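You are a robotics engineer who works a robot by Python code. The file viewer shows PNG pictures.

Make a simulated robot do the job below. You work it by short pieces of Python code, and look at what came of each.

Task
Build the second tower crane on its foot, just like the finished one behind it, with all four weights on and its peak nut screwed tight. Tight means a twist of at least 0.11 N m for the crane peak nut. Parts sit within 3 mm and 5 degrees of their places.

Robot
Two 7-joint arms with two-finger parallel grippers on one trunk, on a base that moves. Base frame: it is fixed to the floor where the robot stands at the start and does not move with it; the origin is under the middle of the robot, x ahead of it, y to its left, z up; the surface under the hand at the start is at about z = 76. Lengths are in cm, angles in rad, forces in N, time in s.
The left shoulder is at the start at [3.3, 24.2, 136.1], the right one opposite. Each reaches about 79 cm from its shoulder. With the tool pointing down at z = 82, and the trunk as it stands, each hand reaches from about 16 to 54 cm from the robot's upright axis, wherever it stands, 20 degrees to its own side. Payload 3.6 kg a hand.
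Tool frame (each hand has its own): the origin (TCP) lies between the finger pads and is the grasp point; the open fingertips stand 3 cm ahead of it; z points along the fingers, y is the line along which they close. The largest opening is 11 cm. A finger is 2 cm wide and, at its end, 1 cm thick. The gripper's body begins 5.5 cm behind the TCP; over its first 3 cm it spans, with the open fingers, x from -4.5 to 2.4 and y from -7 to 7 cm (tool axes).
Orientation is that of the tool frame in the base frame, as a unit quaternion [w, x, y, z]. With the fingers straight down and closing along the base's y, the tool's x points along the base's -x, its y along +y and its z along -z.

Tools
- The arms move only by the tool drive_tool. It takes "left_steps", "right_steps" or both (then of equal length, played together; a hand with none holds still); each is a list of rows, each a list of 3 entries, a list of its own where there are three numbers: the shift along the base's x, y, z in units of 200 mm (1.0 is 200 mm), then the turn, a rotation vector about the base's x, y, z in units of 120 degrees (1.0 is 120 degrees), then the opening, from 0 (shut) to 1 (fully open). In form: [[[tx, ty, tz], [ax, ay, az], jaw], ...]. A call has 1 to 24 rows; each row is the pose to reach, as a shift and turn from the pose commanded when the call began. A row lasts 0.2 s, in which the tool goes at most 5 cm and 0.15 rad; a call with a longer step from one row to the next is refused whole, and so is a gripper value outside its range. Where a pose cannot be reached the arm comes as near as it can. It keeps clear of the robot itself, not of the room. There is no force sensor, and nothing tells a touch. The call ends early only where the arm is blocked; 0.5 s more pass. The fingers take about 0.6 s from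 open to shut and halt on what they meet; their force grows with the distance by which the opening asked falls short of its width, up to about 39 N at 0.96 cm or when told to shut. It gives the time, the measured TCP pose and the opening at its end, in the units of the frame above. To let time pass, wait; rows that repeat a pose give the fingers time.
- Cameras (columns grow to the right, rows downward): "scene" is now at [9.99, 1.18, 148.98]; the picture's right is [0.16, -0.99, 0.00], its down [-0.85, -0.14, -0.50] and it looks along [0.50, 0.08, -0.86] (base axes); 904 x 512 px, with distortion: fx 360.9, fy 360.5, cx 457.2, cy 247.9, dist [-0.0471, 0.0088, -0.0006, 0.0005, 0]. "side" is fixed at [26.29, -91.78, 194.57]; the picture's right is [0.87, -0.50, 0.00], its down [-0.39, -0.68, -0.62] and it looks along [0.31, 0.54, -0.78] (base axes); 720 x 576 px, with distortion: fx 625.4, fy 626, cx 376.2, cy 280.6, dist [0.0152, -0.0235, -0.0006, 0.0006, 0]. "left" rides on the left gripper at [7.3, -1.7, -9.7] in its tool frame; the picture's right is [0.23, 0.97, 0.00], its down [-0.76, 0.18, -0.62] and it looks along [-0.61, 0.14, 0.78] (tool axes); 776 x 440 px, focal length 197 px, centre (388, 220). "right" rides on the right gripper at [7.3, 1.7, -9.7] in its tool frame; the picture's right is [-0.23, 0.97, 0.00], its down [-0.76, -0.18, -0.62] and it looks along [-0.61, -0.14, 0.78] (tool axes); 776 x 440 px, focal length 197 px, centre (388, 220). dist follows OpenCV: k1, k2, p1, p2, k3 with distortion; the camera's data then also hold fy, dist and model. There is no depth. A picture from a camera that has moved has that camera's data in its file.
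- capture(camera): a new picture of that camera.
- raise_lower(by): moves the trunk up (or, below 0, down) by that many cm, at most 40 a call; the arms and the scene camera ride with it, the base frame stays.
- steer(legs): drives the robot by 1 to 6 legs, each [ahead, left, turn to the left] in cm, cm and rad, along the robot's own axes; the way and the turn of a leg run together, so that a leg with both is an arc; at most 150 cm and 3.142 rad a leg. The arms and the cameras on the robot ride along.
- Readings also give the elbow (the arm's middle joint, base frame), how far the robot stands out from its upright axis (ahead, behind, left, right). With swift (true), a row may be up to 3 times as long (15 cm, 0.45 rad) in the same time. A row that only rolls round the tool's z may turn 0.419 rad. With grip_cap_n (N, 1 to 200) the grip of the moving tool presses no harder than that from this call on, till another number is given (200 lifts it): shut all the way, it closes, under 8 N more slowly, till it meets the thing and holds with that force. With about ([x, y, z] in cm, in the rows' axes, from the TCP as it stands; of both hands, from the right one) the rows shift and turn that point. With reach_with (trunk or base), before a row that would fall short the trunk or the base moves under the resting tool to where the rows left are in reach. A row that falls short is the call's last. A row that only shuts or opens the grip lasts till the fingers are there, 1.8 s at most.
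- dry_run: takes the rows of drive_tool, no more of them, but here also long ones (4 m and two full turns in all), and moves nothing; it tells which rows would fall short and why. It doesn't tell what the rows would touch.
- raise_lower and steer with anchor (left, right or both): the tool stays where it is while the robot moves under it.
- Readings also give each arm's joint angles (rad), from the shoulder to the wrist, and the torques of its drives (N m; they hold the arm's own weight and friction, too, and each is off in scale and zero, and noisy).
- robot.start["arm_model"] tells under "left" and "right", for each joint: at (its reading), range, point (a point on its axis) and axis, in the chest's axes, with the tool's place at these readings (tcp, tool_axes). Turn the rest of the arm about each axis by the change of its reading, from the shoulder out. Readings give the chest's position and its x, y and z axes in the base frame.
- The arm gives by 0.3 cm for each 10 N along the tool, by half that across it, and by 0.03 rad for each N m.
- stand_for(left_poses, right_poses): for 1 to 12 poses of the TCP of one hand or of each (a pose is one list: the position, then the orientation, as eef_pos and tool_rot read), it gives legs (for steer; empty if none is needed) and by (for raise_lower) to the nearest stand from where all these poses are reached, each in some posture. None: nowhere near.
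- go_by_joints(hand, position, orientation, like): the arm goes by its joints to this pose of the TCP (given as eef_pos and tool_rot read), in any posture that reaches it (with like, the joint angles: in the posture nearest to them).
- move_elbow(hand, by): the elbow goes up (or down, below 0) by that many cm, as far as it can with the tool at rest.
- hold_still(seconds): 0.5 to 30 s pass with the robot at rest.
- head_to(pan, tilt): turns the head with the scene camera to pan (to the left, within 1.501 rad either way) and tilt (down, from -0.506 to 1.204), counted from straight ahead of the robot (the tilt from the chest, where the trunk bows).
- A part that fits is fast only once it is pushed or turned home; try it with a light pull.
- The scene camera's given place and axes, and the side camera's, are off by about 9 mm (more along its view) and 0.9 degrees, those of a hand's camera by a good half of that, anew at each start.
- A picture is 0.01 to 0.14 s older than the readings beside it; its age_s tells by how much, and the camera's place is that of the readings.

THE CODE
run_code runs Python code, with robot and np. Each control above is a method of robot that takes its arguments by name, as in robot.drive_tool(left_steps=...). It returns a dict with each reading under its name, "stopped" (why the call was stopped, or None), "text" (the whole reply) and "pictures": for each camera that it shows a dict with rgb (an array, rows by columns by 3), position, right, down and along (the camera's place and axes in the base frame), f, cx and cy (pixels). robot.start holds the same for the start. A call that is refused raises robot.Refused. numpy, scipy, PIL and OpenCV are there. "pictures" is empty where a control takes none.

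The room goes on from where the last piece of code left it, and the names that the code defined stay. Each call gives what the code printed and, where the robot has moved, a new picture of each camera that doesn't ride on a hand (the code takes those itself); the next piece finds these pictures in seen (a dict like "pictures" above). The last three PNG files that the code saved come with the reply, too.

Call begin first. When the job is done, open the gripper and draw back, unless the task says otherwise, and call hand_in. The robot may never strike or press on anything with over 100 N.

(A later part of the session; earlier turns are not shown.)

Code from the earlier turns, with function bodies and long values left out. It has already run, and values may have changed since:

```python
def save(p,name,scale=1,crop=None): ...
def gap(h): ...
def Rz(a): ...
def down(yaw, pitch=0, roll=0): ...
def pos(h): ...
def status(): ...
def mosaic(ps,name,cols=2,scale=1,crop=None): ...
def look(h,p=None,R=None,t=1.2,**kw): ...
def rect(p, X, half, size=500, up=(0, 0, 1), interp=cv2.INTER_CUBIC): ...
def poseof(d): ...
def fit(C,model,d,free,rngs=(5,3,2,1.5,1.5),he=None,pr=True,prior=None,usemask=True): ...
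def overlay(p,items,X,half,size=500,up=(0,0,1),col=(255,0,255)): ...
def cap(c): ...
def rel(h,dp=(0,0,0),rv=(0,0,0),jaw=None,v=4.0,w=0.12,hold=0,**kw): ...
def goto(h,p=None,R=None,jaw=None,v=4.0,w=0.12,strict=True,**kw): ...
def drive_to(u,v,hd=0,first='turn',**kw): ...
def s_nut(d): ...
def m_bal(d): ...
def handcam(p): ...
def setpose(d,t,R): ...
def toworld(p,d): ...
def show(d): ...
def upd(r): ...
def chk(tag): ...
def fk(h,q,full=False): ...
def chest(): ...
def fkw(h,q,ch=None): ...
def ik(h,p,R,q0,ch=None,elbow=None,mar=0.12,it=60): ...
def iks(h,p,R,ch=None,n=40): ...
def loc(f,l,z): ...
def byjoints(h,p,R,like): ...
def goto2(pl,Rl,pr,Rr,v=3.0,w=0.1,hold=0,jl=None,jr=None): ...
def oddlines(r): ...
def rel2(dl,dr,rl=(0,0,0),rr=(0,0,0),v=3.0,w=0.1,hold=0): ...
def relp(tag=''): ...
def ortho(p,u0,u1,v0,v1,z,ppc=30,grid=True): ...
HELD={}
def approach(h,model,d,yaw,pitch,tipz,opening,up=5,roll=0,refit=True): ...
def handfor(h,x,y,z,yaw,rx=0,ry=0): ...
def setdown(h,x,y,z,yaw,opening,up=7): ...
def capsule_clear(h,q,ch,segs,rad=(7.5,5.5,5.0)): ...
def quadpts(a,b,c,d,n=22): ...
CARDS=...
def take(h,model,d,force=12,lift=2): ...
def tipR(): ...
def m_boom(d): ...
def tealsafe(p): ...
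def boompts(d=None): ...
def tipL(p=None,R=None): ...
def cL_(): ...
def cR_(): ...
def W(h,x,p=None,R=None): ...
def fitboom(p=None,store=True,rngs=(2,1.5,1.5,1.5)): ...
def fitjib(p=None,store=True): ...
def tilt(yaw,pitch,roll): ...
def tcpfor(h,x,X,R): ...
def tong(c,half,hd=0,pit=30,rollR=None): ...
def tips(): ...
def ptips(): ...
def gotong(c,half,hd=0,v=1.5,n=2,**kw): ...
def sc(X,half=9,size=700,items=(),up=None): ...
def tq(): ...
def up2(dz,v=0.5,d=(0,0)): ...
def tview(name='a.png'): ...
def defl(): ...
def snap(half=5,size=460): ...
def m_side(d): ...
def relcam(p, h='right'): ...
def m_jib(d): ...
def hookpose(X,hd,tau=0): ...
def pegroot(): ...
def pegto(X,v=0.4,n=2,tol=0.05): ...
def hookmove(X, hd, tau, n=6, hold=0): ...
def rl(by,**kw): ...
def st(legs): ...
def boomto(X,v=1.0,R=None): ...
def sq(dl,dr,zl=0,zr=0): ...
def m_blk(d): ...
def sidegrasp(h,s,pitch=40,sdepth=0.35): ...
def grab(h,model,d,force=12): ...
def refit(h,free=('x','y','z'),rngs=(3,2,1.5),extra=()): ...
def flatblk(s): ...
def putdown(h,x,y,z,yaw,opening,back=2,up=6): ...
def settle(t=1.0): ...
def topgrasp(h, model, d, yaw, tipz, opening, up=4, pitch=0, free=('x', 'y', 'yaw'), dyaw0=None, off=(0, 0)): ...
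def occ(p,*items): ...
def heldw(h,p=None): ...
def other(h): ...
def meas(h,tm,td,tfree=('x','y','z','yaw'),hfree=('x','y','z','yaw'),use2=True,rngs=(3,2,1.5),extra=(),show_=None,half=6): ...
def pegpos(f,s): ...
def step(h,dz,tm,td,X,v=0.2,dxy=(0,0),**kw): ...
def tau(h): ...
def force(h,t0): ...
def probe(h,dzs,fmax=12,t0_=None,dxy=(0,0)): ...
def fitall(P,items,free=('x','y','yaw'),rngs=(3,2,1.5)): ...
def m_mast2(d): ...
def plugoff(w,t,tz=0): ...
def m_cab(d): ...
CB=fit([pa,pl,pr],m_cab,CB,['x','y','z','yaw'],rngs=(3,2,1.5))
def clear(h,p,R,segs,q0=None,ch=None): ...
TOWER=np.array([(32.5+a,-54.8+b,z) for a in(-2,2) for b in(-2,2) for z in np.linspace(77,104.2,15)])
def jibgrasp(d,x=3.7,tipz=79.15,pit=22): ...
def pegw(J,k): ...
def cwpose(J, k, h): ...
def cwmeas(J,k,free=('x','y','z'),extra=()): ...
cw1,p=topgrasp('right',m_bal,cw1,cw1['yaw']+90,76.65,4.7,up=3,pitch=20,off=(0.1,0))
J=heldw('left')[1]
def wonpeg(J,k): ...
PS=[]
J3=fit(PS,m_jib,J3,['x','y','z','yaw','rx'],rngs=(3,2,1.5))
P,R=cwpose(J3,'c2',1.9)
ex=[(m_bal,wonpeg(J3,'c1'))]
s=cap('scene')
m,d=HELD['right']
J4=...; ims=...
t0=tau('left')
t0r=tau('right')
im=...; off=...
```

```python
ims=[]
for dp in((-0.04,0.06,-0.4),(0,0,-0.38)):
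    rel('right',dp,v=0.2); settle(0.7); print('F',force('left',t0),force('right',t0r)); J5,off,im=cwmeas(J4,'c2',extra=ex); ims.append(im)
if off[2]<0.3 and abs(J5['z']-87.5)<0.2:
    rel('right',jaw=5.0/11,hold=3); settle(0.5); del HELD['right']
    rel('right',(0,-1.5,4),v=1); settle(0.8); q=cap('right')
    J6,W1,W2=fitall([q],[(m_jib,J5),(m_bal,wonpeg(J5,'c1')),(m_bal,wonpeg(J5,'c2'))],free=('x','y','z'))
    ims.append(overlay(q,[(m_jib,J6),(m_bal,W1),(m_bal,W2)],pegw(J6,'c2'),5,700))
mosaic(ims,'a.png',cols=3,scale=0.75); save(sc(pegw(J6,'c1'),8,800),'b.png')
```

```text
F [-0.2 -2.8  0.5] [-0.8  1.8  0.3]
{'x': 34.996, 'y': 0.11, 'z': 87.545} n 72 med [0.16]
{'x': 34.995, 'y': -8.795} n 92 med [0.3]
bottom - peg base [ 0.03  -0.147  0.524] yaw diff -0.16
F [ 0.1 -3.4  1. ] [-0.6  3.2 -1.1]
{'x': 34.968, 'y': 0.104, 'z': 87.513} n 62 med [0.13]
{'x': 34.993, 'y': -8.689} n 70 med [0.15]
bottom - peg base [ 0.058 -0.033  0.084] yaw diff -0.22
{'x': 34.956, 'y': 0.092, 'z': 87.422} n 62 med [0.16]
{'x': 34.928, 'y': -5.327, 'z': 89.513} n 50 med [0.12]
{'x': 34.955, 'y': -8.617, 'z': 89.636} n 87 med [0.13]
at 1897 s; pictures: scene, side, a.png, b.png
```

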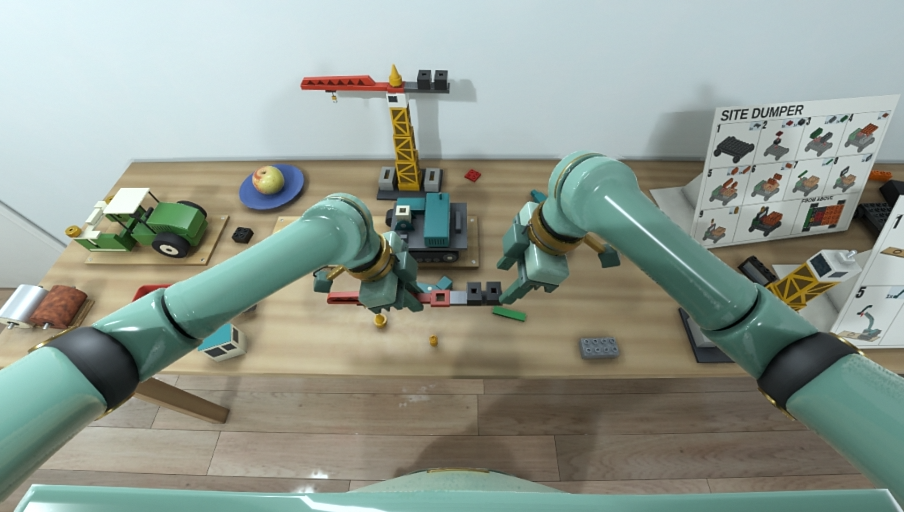

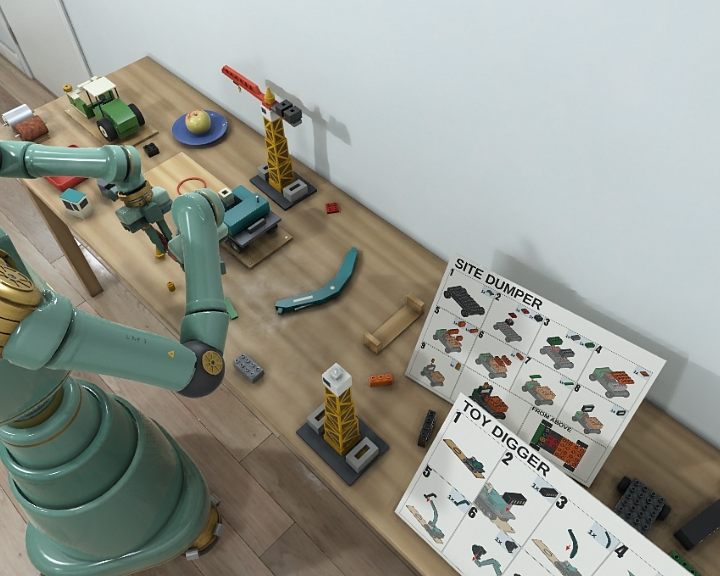

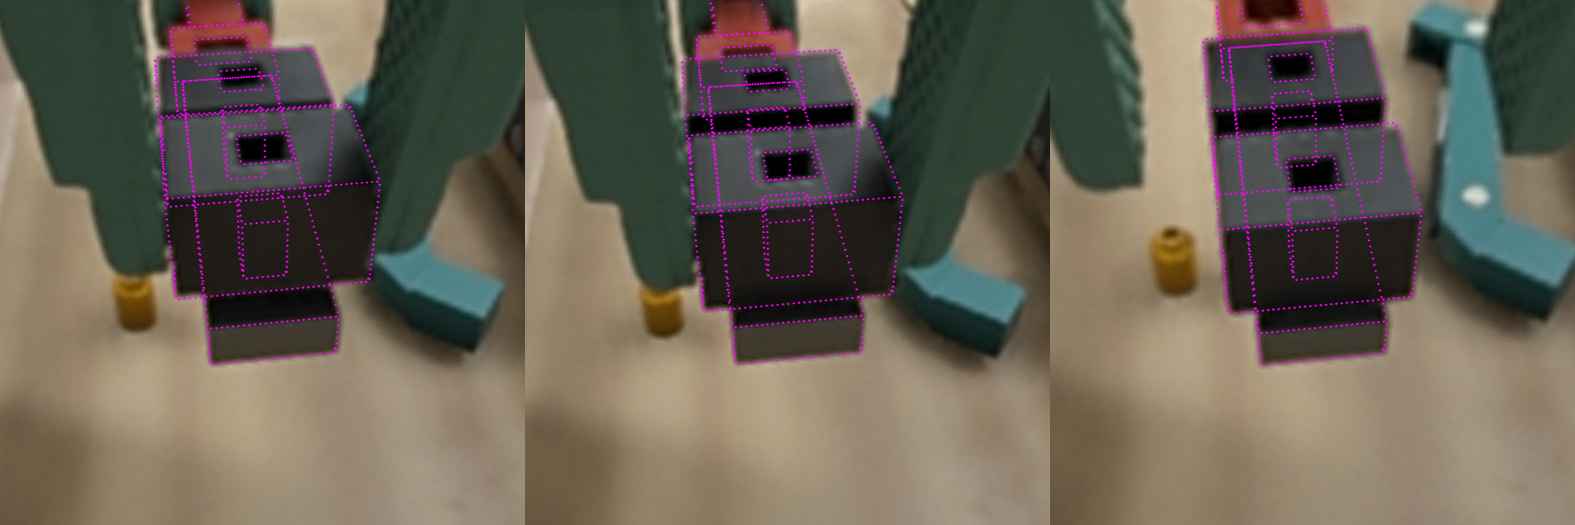

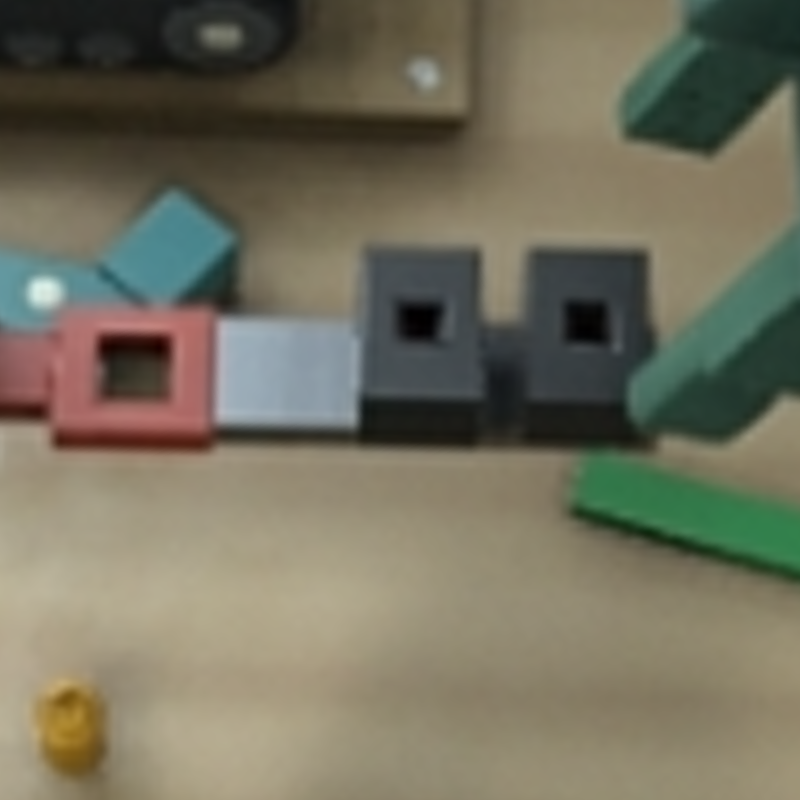

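```python
goto('right',(33,-20,96),v=2.5)
goto('right',(24,-28,92),down(20,15),v=3,jaw=0.1)
goto('right',loc(21,-28,86),down(10,15),v=3)
goto('left',(37,20,89.5),down(-90,22),v=1.2)
settle(); p=cap('left'); d0=dict(HELD['left'][1]); dd=fit([handcam(p)],m_jib,d0,['ry'],rngs=(3,2,1.5))
drive_to(-7,-26,0); settle(); print(gap('left'))
p=cap('left'); dd=fit([handcam(p)],m_jib,d0,['ry'],rngs=(3,2,1.5)); status()
J=heldw('left')[1]; save(sc(poseof(J)[0],16,900,items=[(m_jib,J)]),'a.png')
```

```text
{'ry': 22.536} n 50 med [0.42]
robot at [ -6.929 -26.22   -0.728]
1.5
{'ry': 22.495} n 57 med [0.45]
t 1909.1 robot [ -6.927 -26.179  -0.728] chest [ -4.107 -26.33  128.41 ] travel [-39.8, 36.6]
left [36.114 -3.606 89.56 ] z [-0.007 -0.374 -0.928] y [ 1.    -0.003 -0.006] gap 1.5 elbow [ 11.883  19.613 110.32 ] q [0.654, 0.836, -0.88, 1.709, 1.723, -1.539, -0.504]
right [ 13.784 -54.481  86.05 ] z [ 0.251  0.045 -0.967] y [-0.177  0.984 -0.   ] gap 1.09 elbow [ -9.487 -76.007 112.05 ] q [-0.485, 1.011, -0.405, 2.419, 0.703, -1.428, 1.173]
at 1909 s; pictures: scene, side, a.png
```

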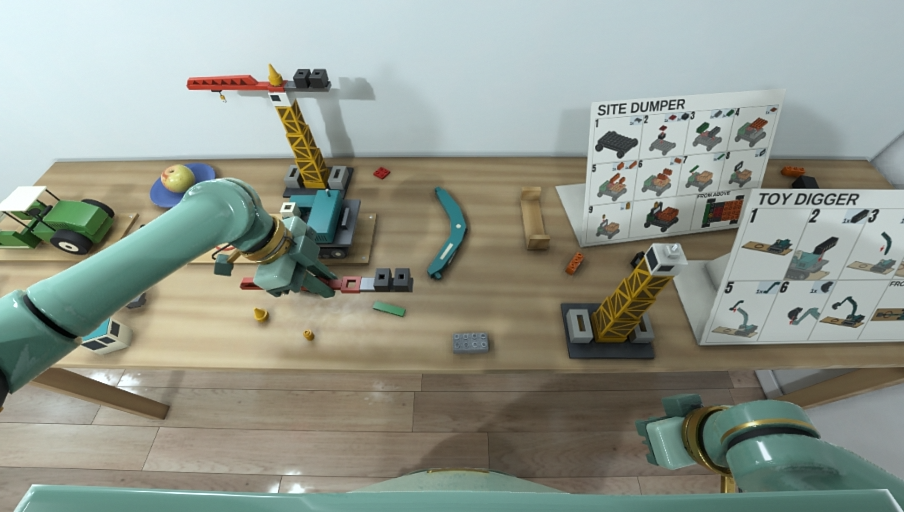

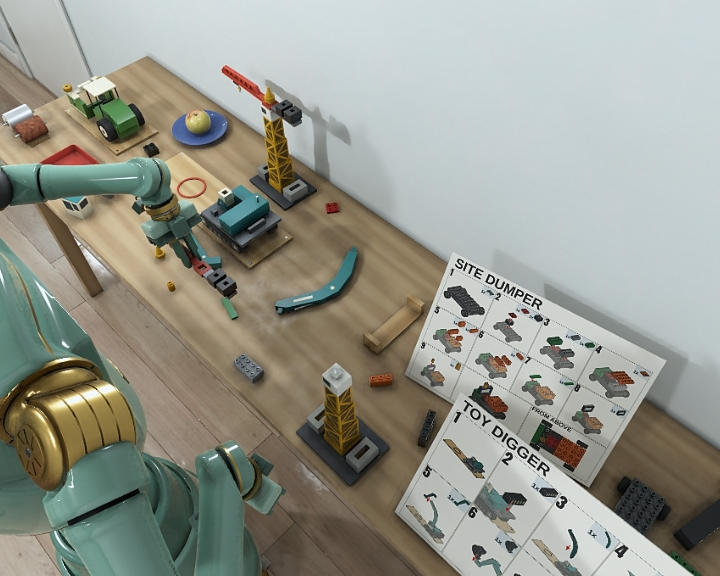

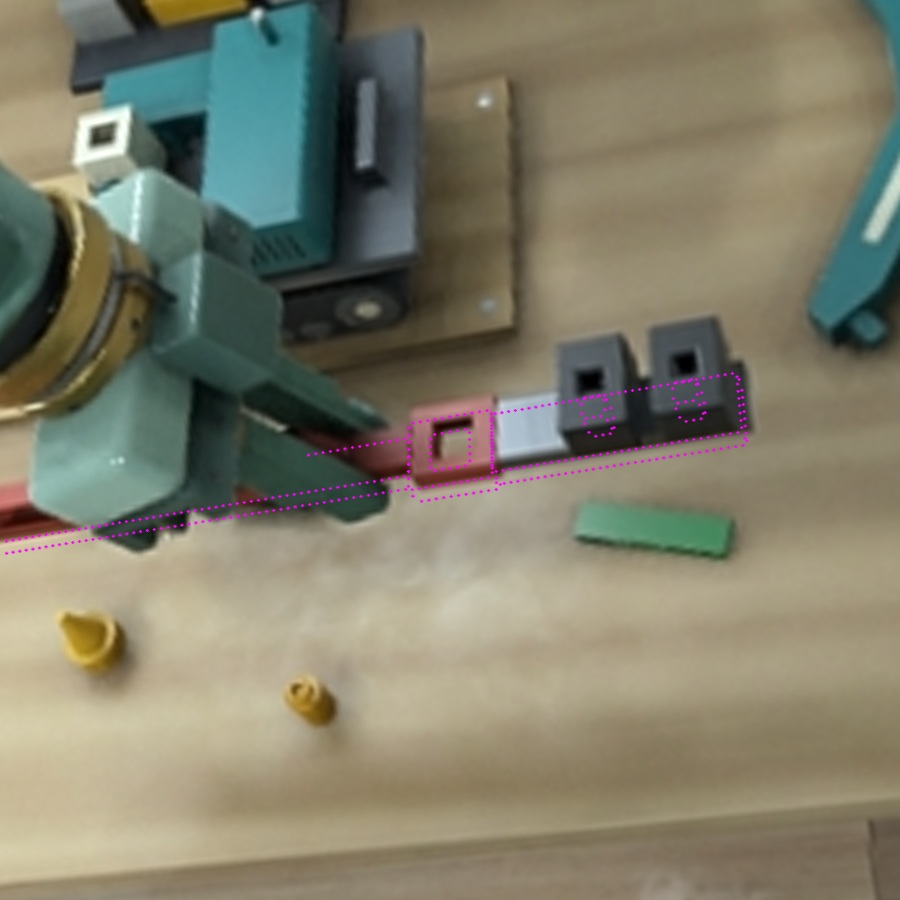

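```python
drive_to(-7.5,-50,0); settle()
r=upd(robot.raise_lower(by=12)); print(oddlines(r)); settle(); status()
p=cap('left'); dd=fit([handcam(p)],m_jib,d0,['ry'],rngs=(3,2,1.5))
for z in(108,103.1):
    P,R=handfor('left',32.5,-54.8,z,88.55); print(P,clear('left',P,R,CARDS))
```

```text
robot at [ -7.436 -49.394   0.418]
[]
t 1916.0 robot [ -7.433 -49.385   0.418] chest [ -6.527 -49.599 140.41 ] travel [-51.8, 24.6]
left [ 35.236 -26.521 101.62 ] z [-0.    -0.373 -0.928] y [ 1.     0.012 -0.005] gap 1.5 elbow [ 11.395  -4.184 123.73 ] q [0.721, 0.831, -1.011, 1.625, 1.759, -1.468, -0.552]
right [ 13.592 -77.511  98.08 ] z [ 0.251  0.05  -0.967] y [-0.191  0.982  0.002] gap 1.09 elbow [-10.292 -99.3   123.06 ] q [-0.457, 0.986, -0.417, 2.382, 0.764, -1.459, 1.148]
{'ry': 21.158} n 50 med [0.45]
[ 32.621 -50.007 108.991] (array([ 0.95,  0.35, -1.21,  1.72,  1.64, -1.66,  0.1 ]), np.float64(0.0), array([53.4, 32.8, 26.3, 23.1]), array([ 20.077, -17.072, 123.166]))
[ 32.621 -50.007 104.091] (array([ 0.86,  0.33, -1.22,  1.63,  1.53, -1.57, -0.01]), np.float64(0.0), array([53.3, 30.1, 24.3, 20.9]), array([ 18.518, -17.682, 120.861]))
at 1916 s; pictures: scene, side
```

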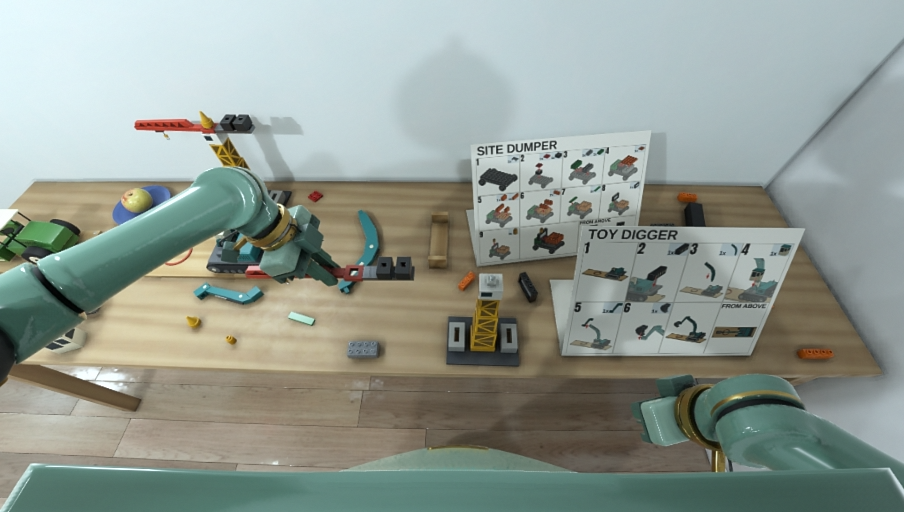

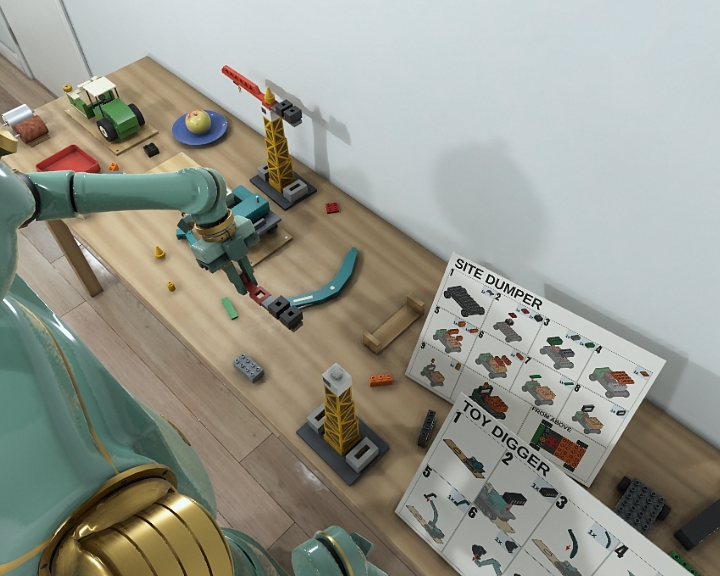

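```python
for P,R in[((22,-68,103),down(20,45)),((24.5,-63,105),down(25,45)),((24,-63,108),down(30,30))]:
    print(clear('right',np.array(P),R,TOWER),clear('right',np.array(P),R,CARDS)[2])
```

```text
(array([-0.32,  0.75, -0.55,  2.38,  0.25, -1.14,  0.96]), np.float64(0.0), array([44.7, 23.6, 16.2, 13.8]), array([-10.059, -94.031, 117.156])) [46.7 31.2 23.5 21.1]
(array([-0.12,  0.64, -0.67,  2.37,  0.39, -1.32,  0.91]), np.float64(0.0), array([41.9, 20.5, 12.3, 12.2]), array([ -5.661, -90.96 , 114.219])) [41.4 29.7 22.5 19.4]
(array([ 0.15,  0.61, -0.7 ,  2.39,  0.98, -1.88,  1.06]), np.float64(0.94), array([37.7, 21. , 12.8, 12.5]), array([  1.379, -90.007, 114.23 ])) [35.2 28.9 22.5 18.6]
at 1916 s; pictures: none, as the robot has not moved
```

```python
pa=look('right',(22,-69,103),down(20,45),v=2.5)
pb=look('right',(25,-63.5,105),down(25,45),v=2)
CB2=fit([pa,pb],m_cab,CB,['x','y','z','yaw'],rngs=(5,3,2,1.5)); show(CB); status()
mosaic([overlay(q,[(m_cab,CB2)],(32.5,-54.8,102),4,700) for q in(pa,pb)],'a.png'); save(pb,'b.png',1.5)
```

```text
{'x': 32.704, 'y': -54.548, 'z': 102.105, 'yaw': -2.066} n 203 med [0.24 0.23]
{'x': 32.515, 'y': -54.829, 'z': 102.19, 'yaw': -1.439, 'rx': 0, 'ry': 0}
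t 1921.3 robot [ -7.433 -49.385   0.418] chest [ -6.524 -49.59  140.41 ] travel [-51.8, 24.6]
left [ 35.239 -26.511 101.63 ] z [-0.    -0.373 -0.928] y [ 1.     0.012 -0.005] gap 1.5 elbow [ 11.395  -4.184 123.73 ] q [0.723, 0.833, -1.011, 1.627, 1.759, -1.468, -0.552]
right [ 25.114 -63.696 105.02 ] z [ 0.64   0.3   -0.707] y [-0.423  0.906  0.002] gap 1.09 elbow [ -5.828 -90.752 114.52 ] q [-0.134, 0.632, -0.627, 2.361, 0.412, -1.302, 0.866]
at 1921 s; pictures: scene, side, a.png, b.png
```

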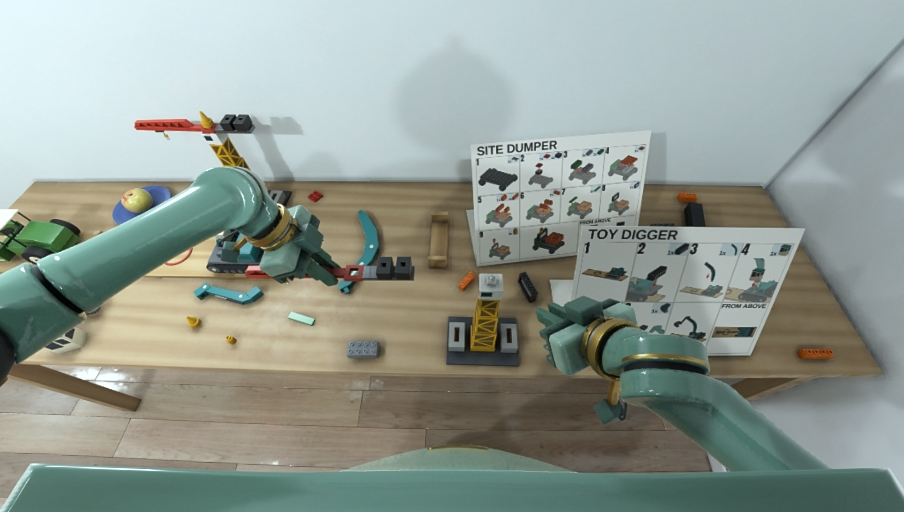

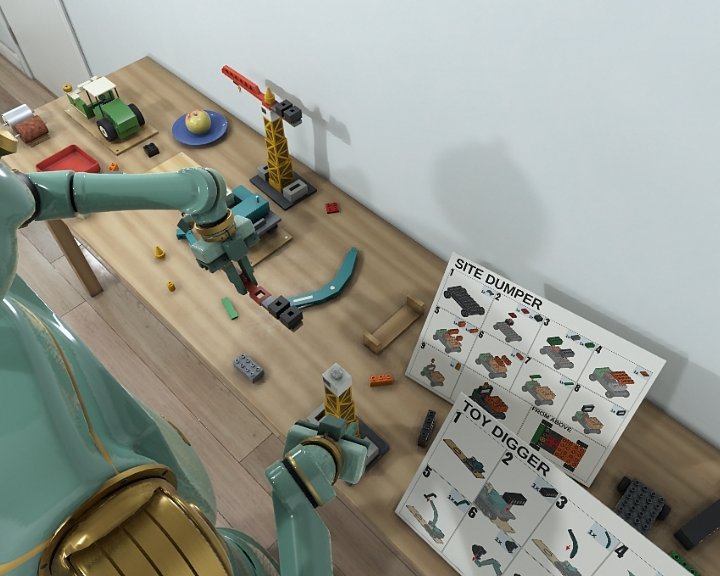

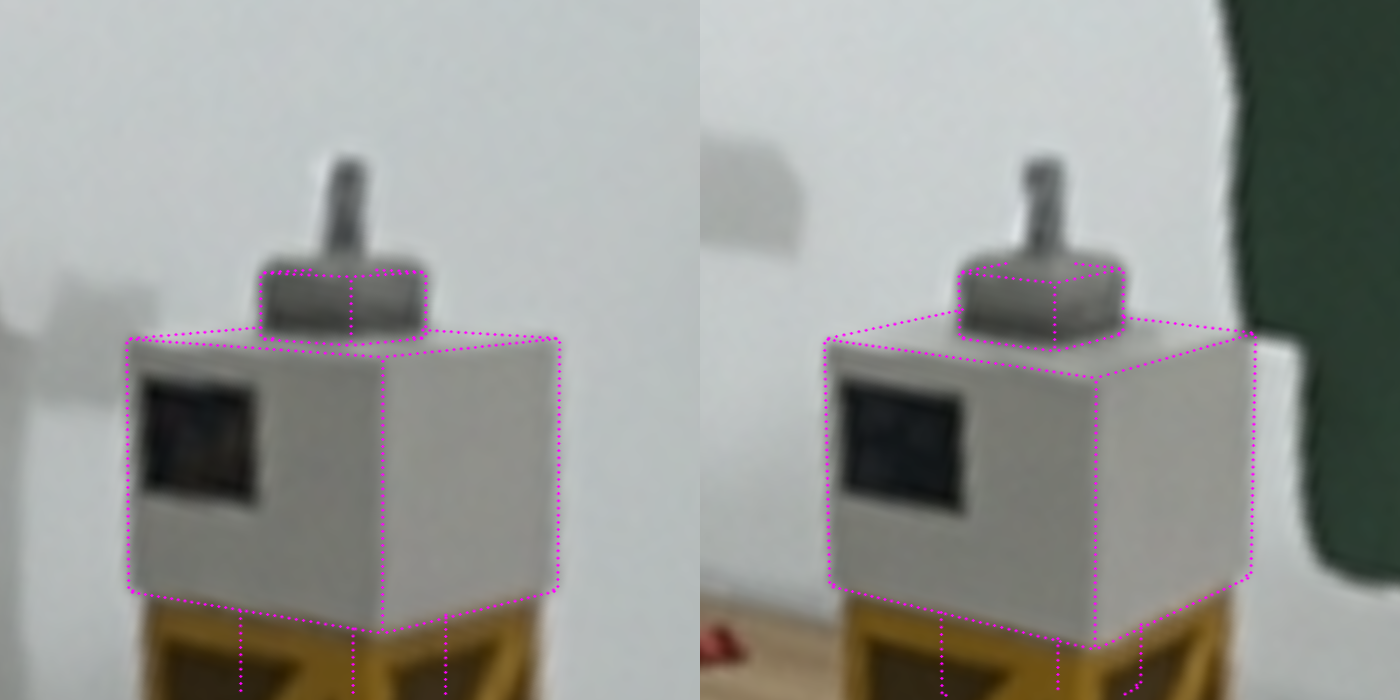

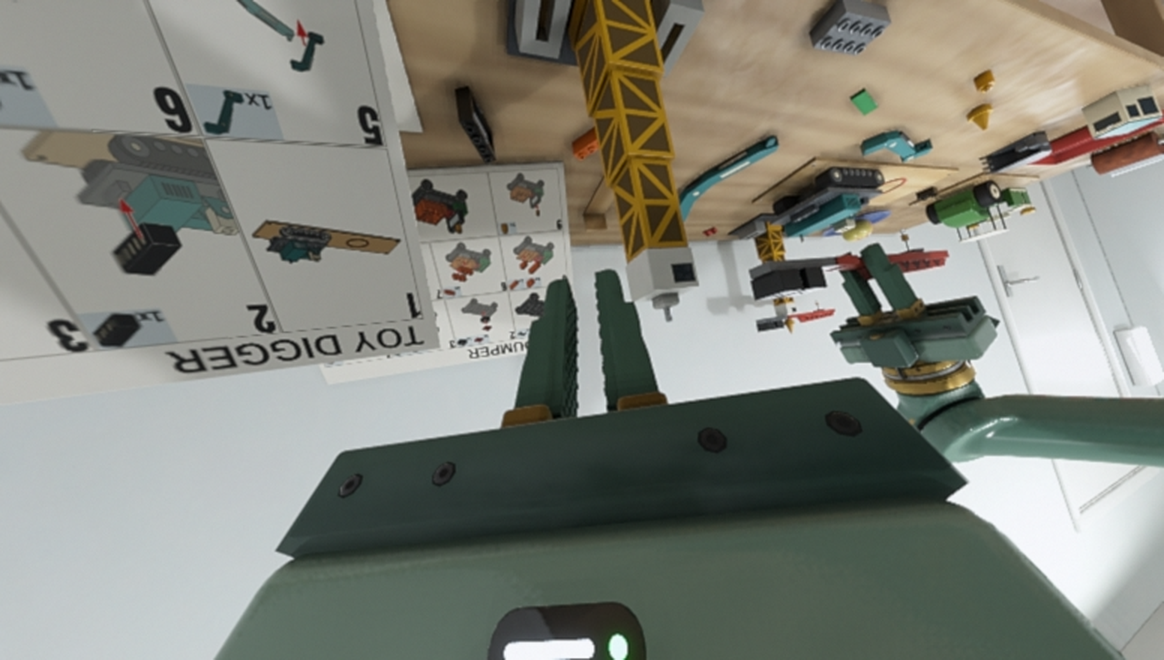

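```python
CB2=fit([pa,pb],m_cab,{**CB2,'yaw':-1.7},['x','y','z'],rngs=(3,2,1.5))
P,R=handfor('left',CB2['x'],CB2['y'],107.5,88.3)
goto('left',(35,-28,P[2]),R,v=1.2); goto('left',P,R,v=1.5); settle()
def jmeas(free=('x','y','z'),fitcab=True,half=5):
    q=cap('right'); l=cap('left'); J=heldw('left',l)[1]; Ws=[(m_bal,wonpeg(J,k)) for k in('c1','c2')]
    occ(q,(m_jib,J),*Ws); C=fit([q],m_cab,CB2,['x','y'],rngs=(3,2,1.5)) if fitcab else CB2
    occ(q,(m_cab,C),*Ws); J2=fit([q],m_jib,J,list(free),rngs=(4,3,2,1.5)); print('FK',end=' '); show(J)
    print('jib bottom - cab top',poseof(J2)[0]-poseof(C)[0]-[0,0,0.95])
    X=poseof(C)[0]+[0,0,1.5]
    return J2,C,q,l,[overlay(q,[(m_jib,J2),(m_cab,C)],X,half,700),overlay(l,[(m_jib,J),(m_cab,C)],X,half,700)]
J2,C,q,l,ims=jmeas(('x','y','z','rx'))
mosaic(ims,'a.png'); save(overlay(q,[(m_jib,J2),(m_cab,C)],(32.6,-52,105),14,1100),'b.png')
```

```text
{'x': 32.686, 'y': -54.553, 'z': 102.109} n 204 med [0.24 0.23]
{'x': 32.682, 'y': -54.551} n 104 med [0.24]
{'x': 32.56, 'y': -54.767, 'z': 107.561, 'rx': 0.065} n 203 med [0.27]
FK {'x': 32.754, 'y': -54.661, 'z': 107.655, 'yaw': 88.288, 'rx': -0.143, 'ry': 0.132}
jib bottom - cab top [-0.123 -0.216  4.502]
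at 1927 s; pictures: scene, side, a.png, b.png
```

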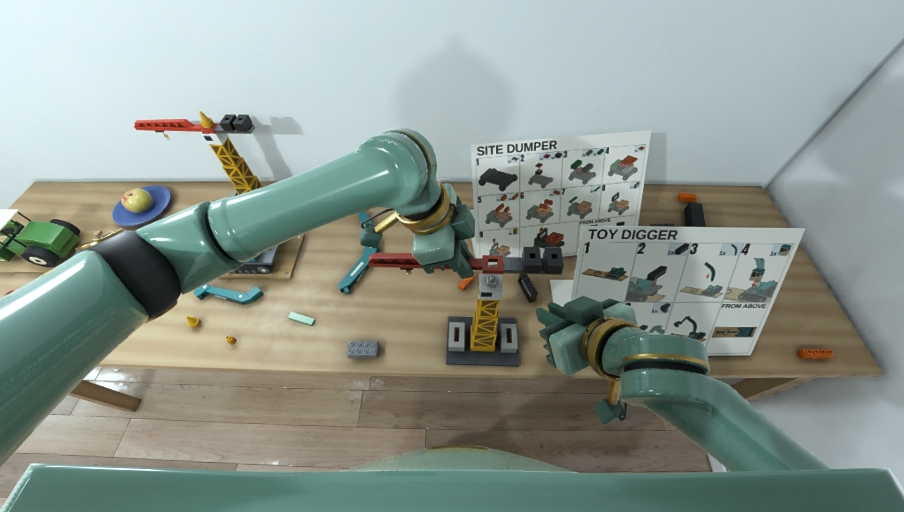

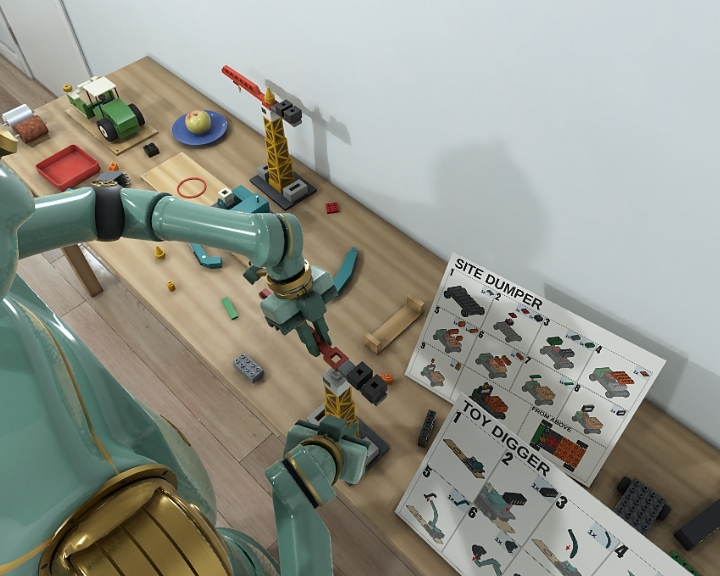

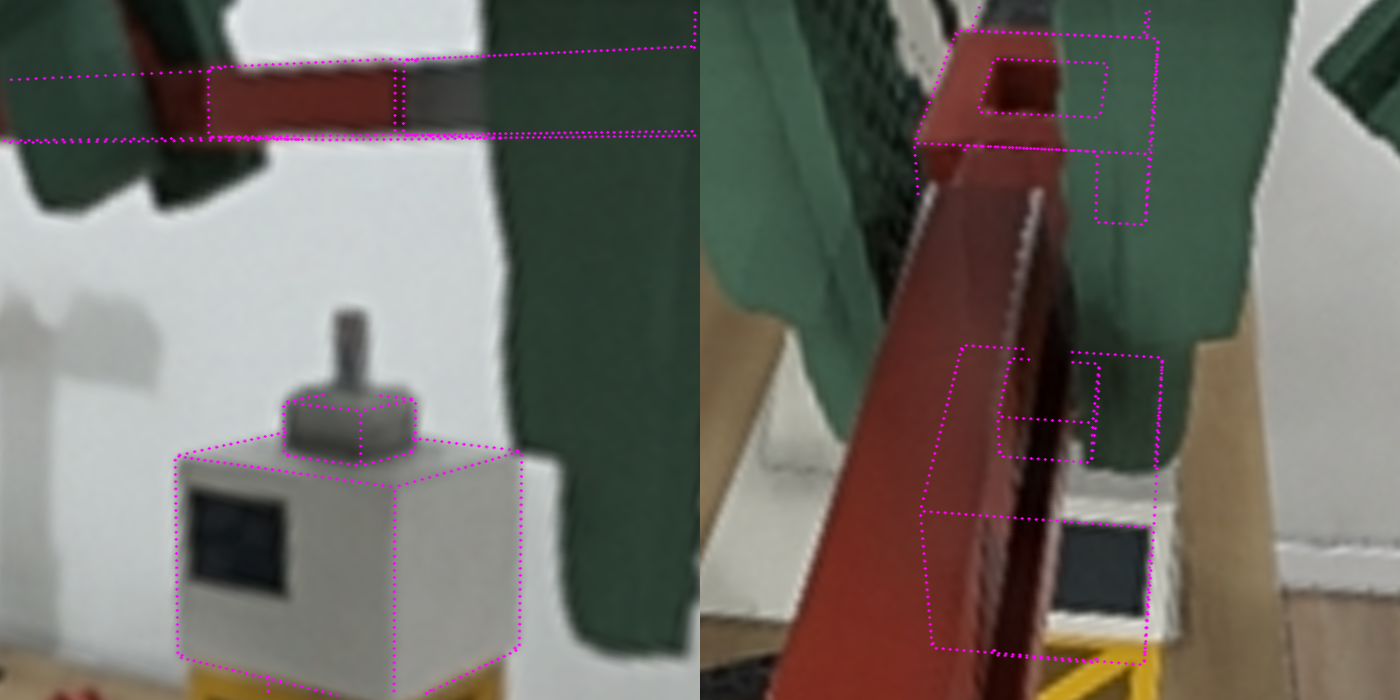

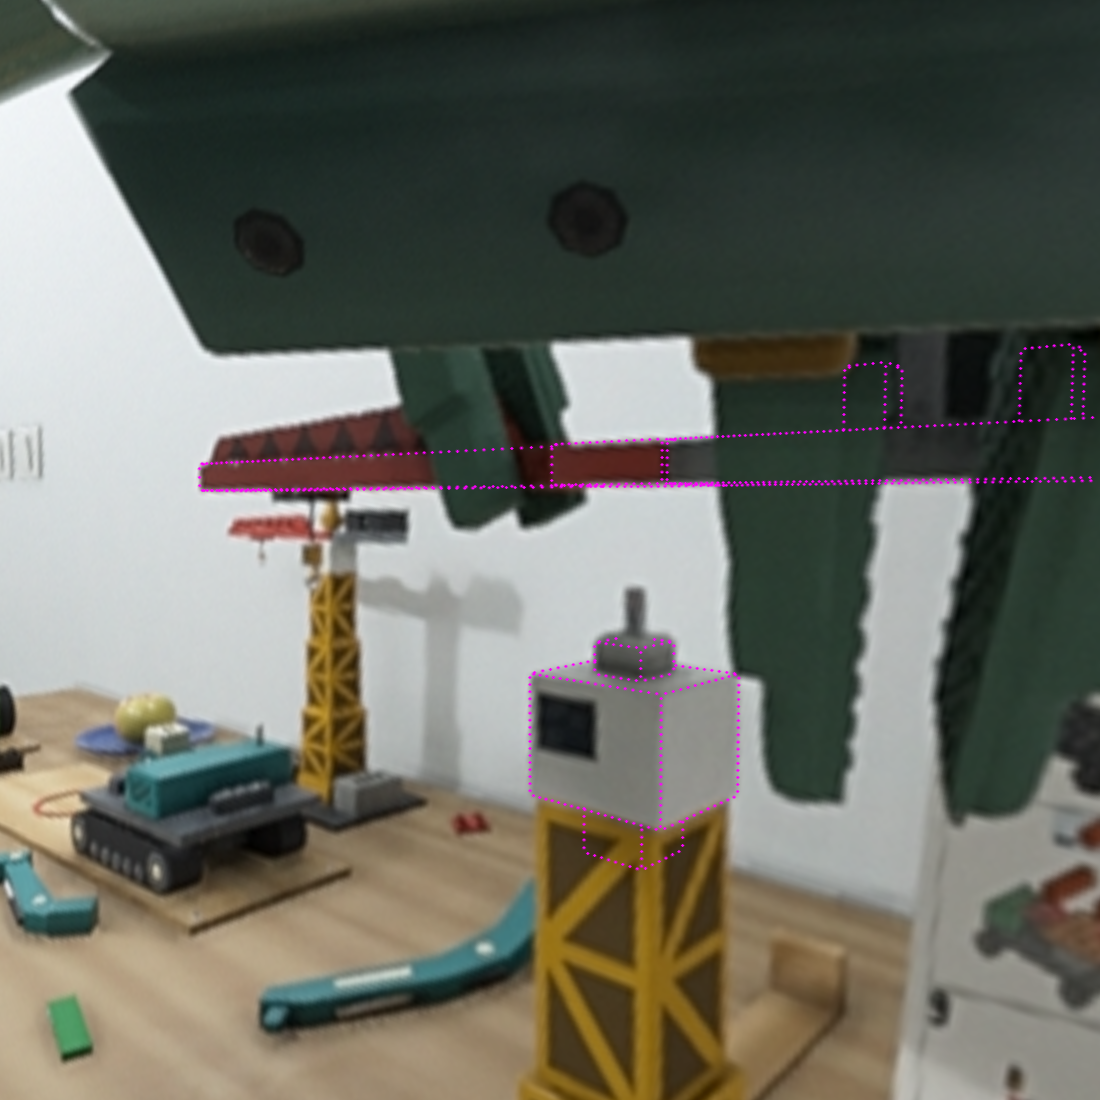

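```python
J=heldw('left',l)[1]; occ(l,(m_jib,J)); occ(q,(m_jib,J))
Cl=fit([l],m_cab,{**CB2,'x':32.35,'y':-54.75},['x','z'],rngs=(4,3,2,1.5))
Cb=fit([l,q],m_cab,{**CB2,'x':32.35,'y':-54.75},['x','y','z'],rngs=(4,3,2,1.5))
ims=[overlay(l,[(m_cab,Cb)],poseof(Cb)[0],4,700),overlay(q,[(m_cab,Cb)],poseof(Cb)[0],4,700)]
P,R=handfor('left',Cb['x'],Cb['y'],105.8,88.3); goto('left',P,R,v=0.7); settle()
CB2=Cb
J2,C,q,l,im2=jmeas()
mosaic(ims+im2,'a.png'); save(sc(poseof(J2)[0],6,800),'b.png')
```

```text
{'x': 32.4, 'z': 102.39} n 32 med [0.12]
{'x': 32.398, 'y': -54.73, 'z': 102.195} n 126 med [0.28 0.27]
{'x': 32.437, 'y': -54.719} n 104 med [0.28]
{'x': 32.405, 'y': -54.753, 'z': 105.797} n 209 med [0.42]
FK {'x': 32.468, 'y': -54.723, 'z': 105.872, 'yaw': 88.35, 'rx': -0.18, 'ry': 0.06}
jib bottom - cab top [-0.033 -0.035  2.653]
at 1929 s; pictures: scene, side, a.png, b.png
```

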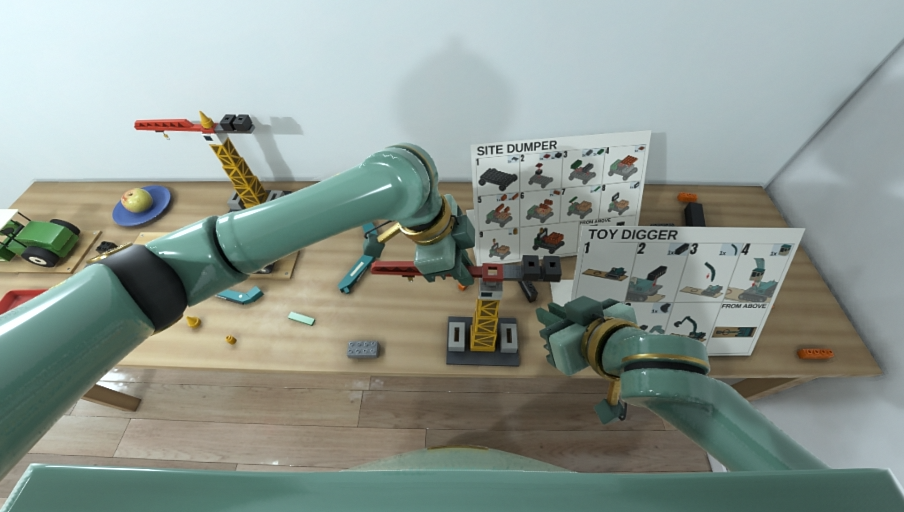

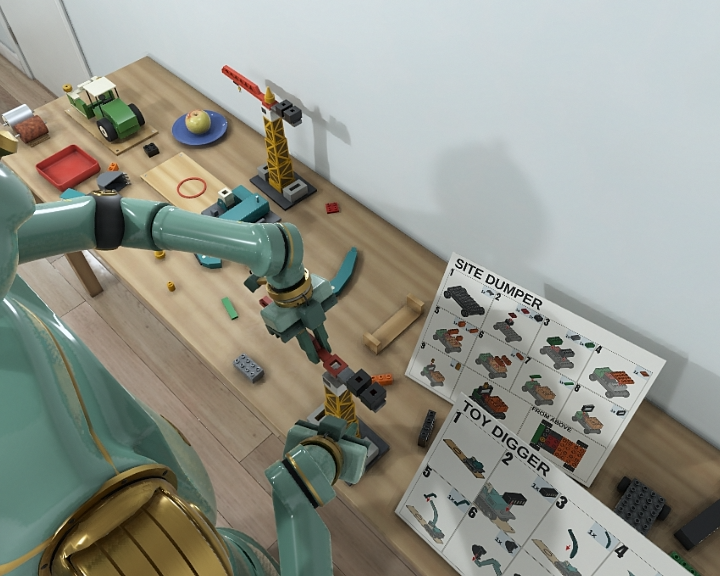

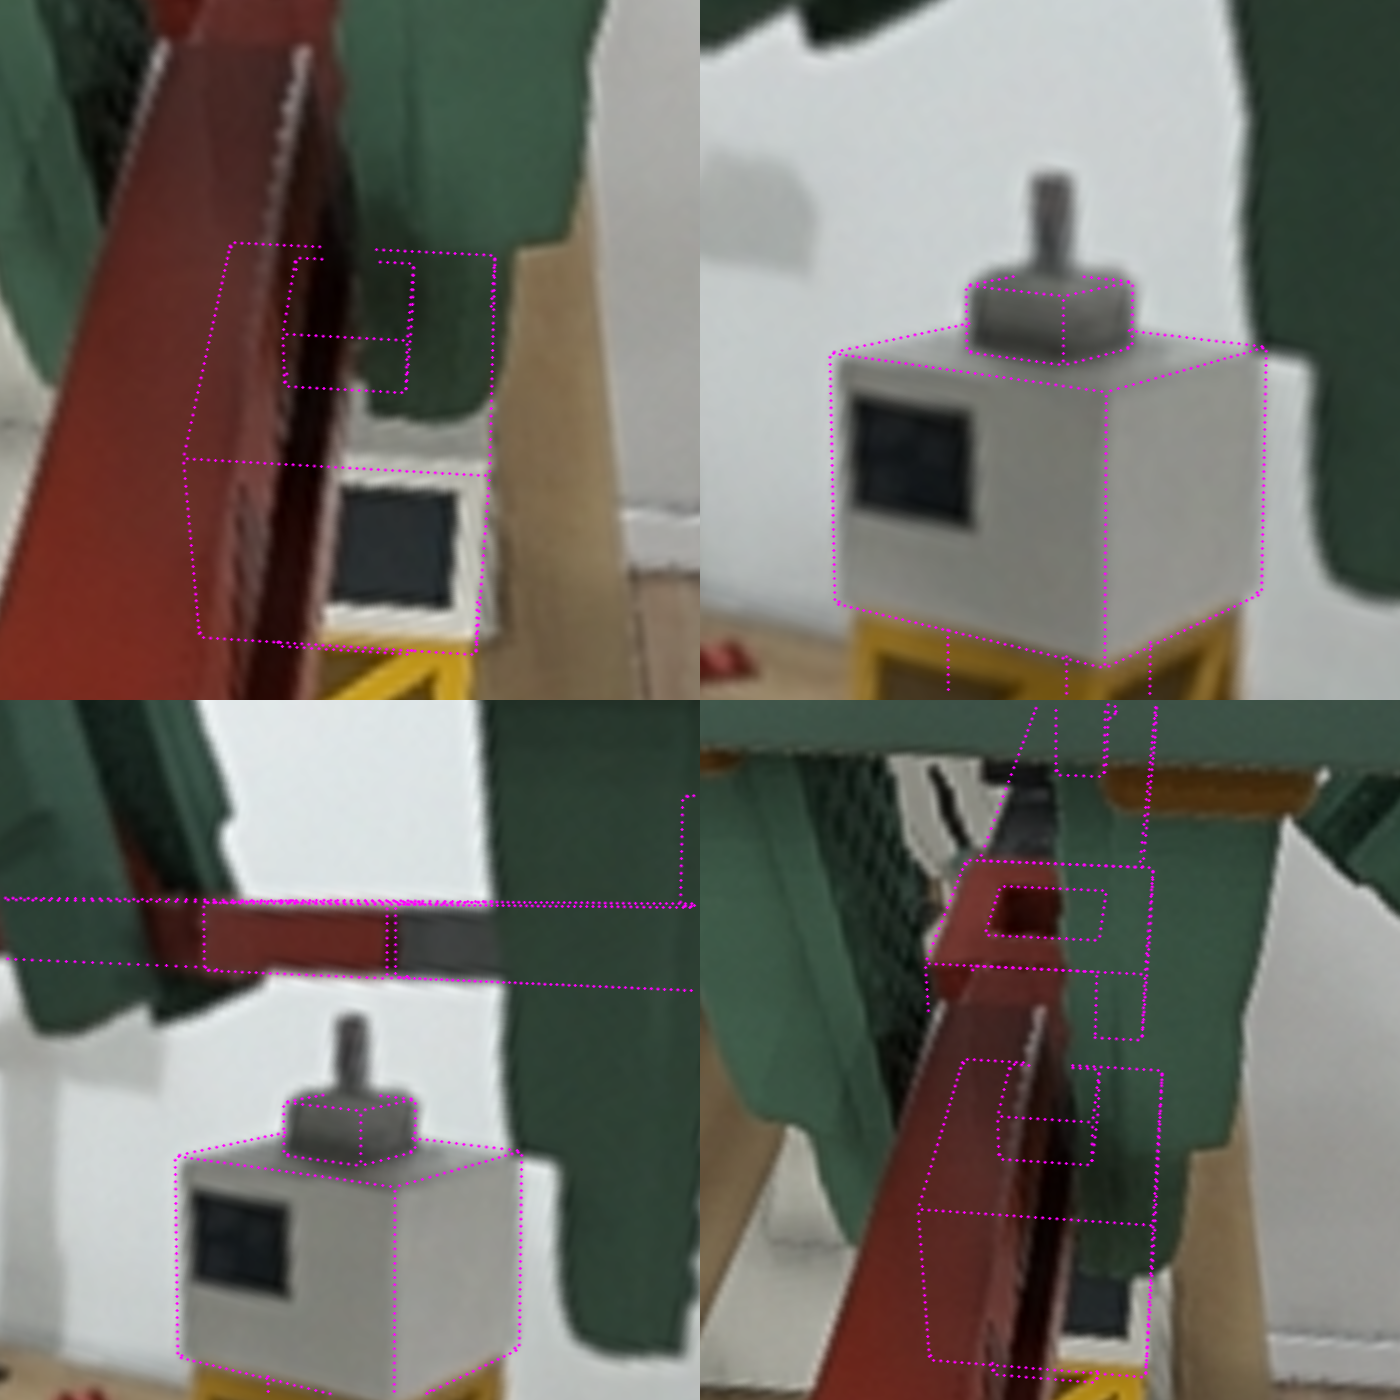

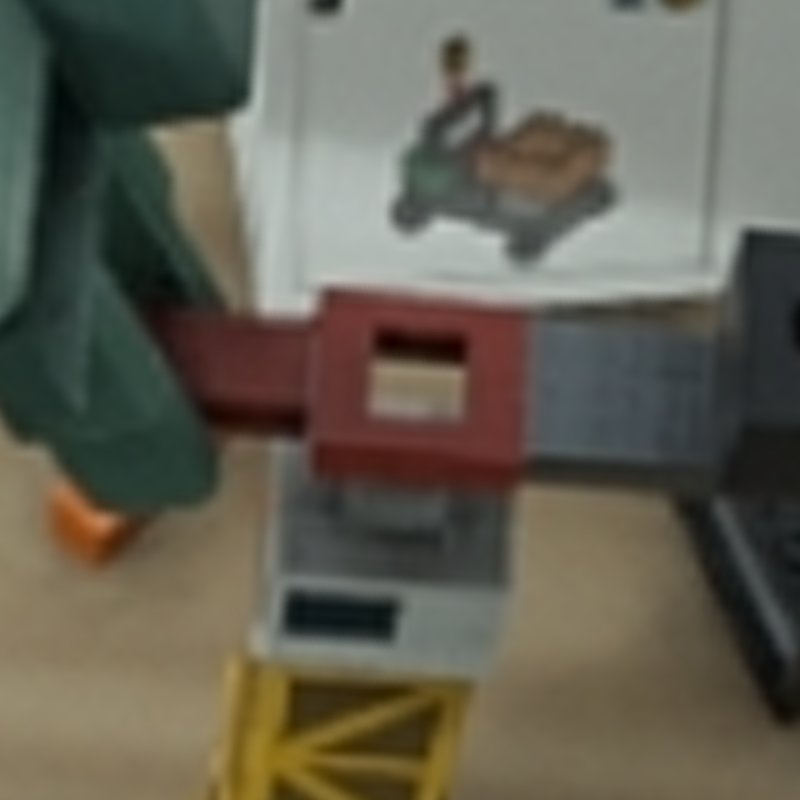

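```python
rel('left',(0,0.0,-1.35),v=0.3); settle(0.8)
J2,C,q,l,ims=jmeas(half=4)
s=cap('scene'); X=poseof(J2)[0]
mosaic(ims+[rect(l,X,2.5,700)['rgb'],rect(s,X,4,700,up=(1,0,0.01))['rgb']],'a.png')
```

```text
{'x': 32.424, 'y': -54.743} n 99 med [0.34]
{'x': 32.522, 'y': -54.573, 'z': 104.324} n 168 med [0.45]
FK {'x': 32.494, 'y': -54.615, 'z': 104.399, 'yaw': 88.339, 'rx': -0.145, 'ry': -0.005}
jib bottom - cab top [0.099 0.17  1.179]
at 1931 s; pictures: scene, side, a.png
```

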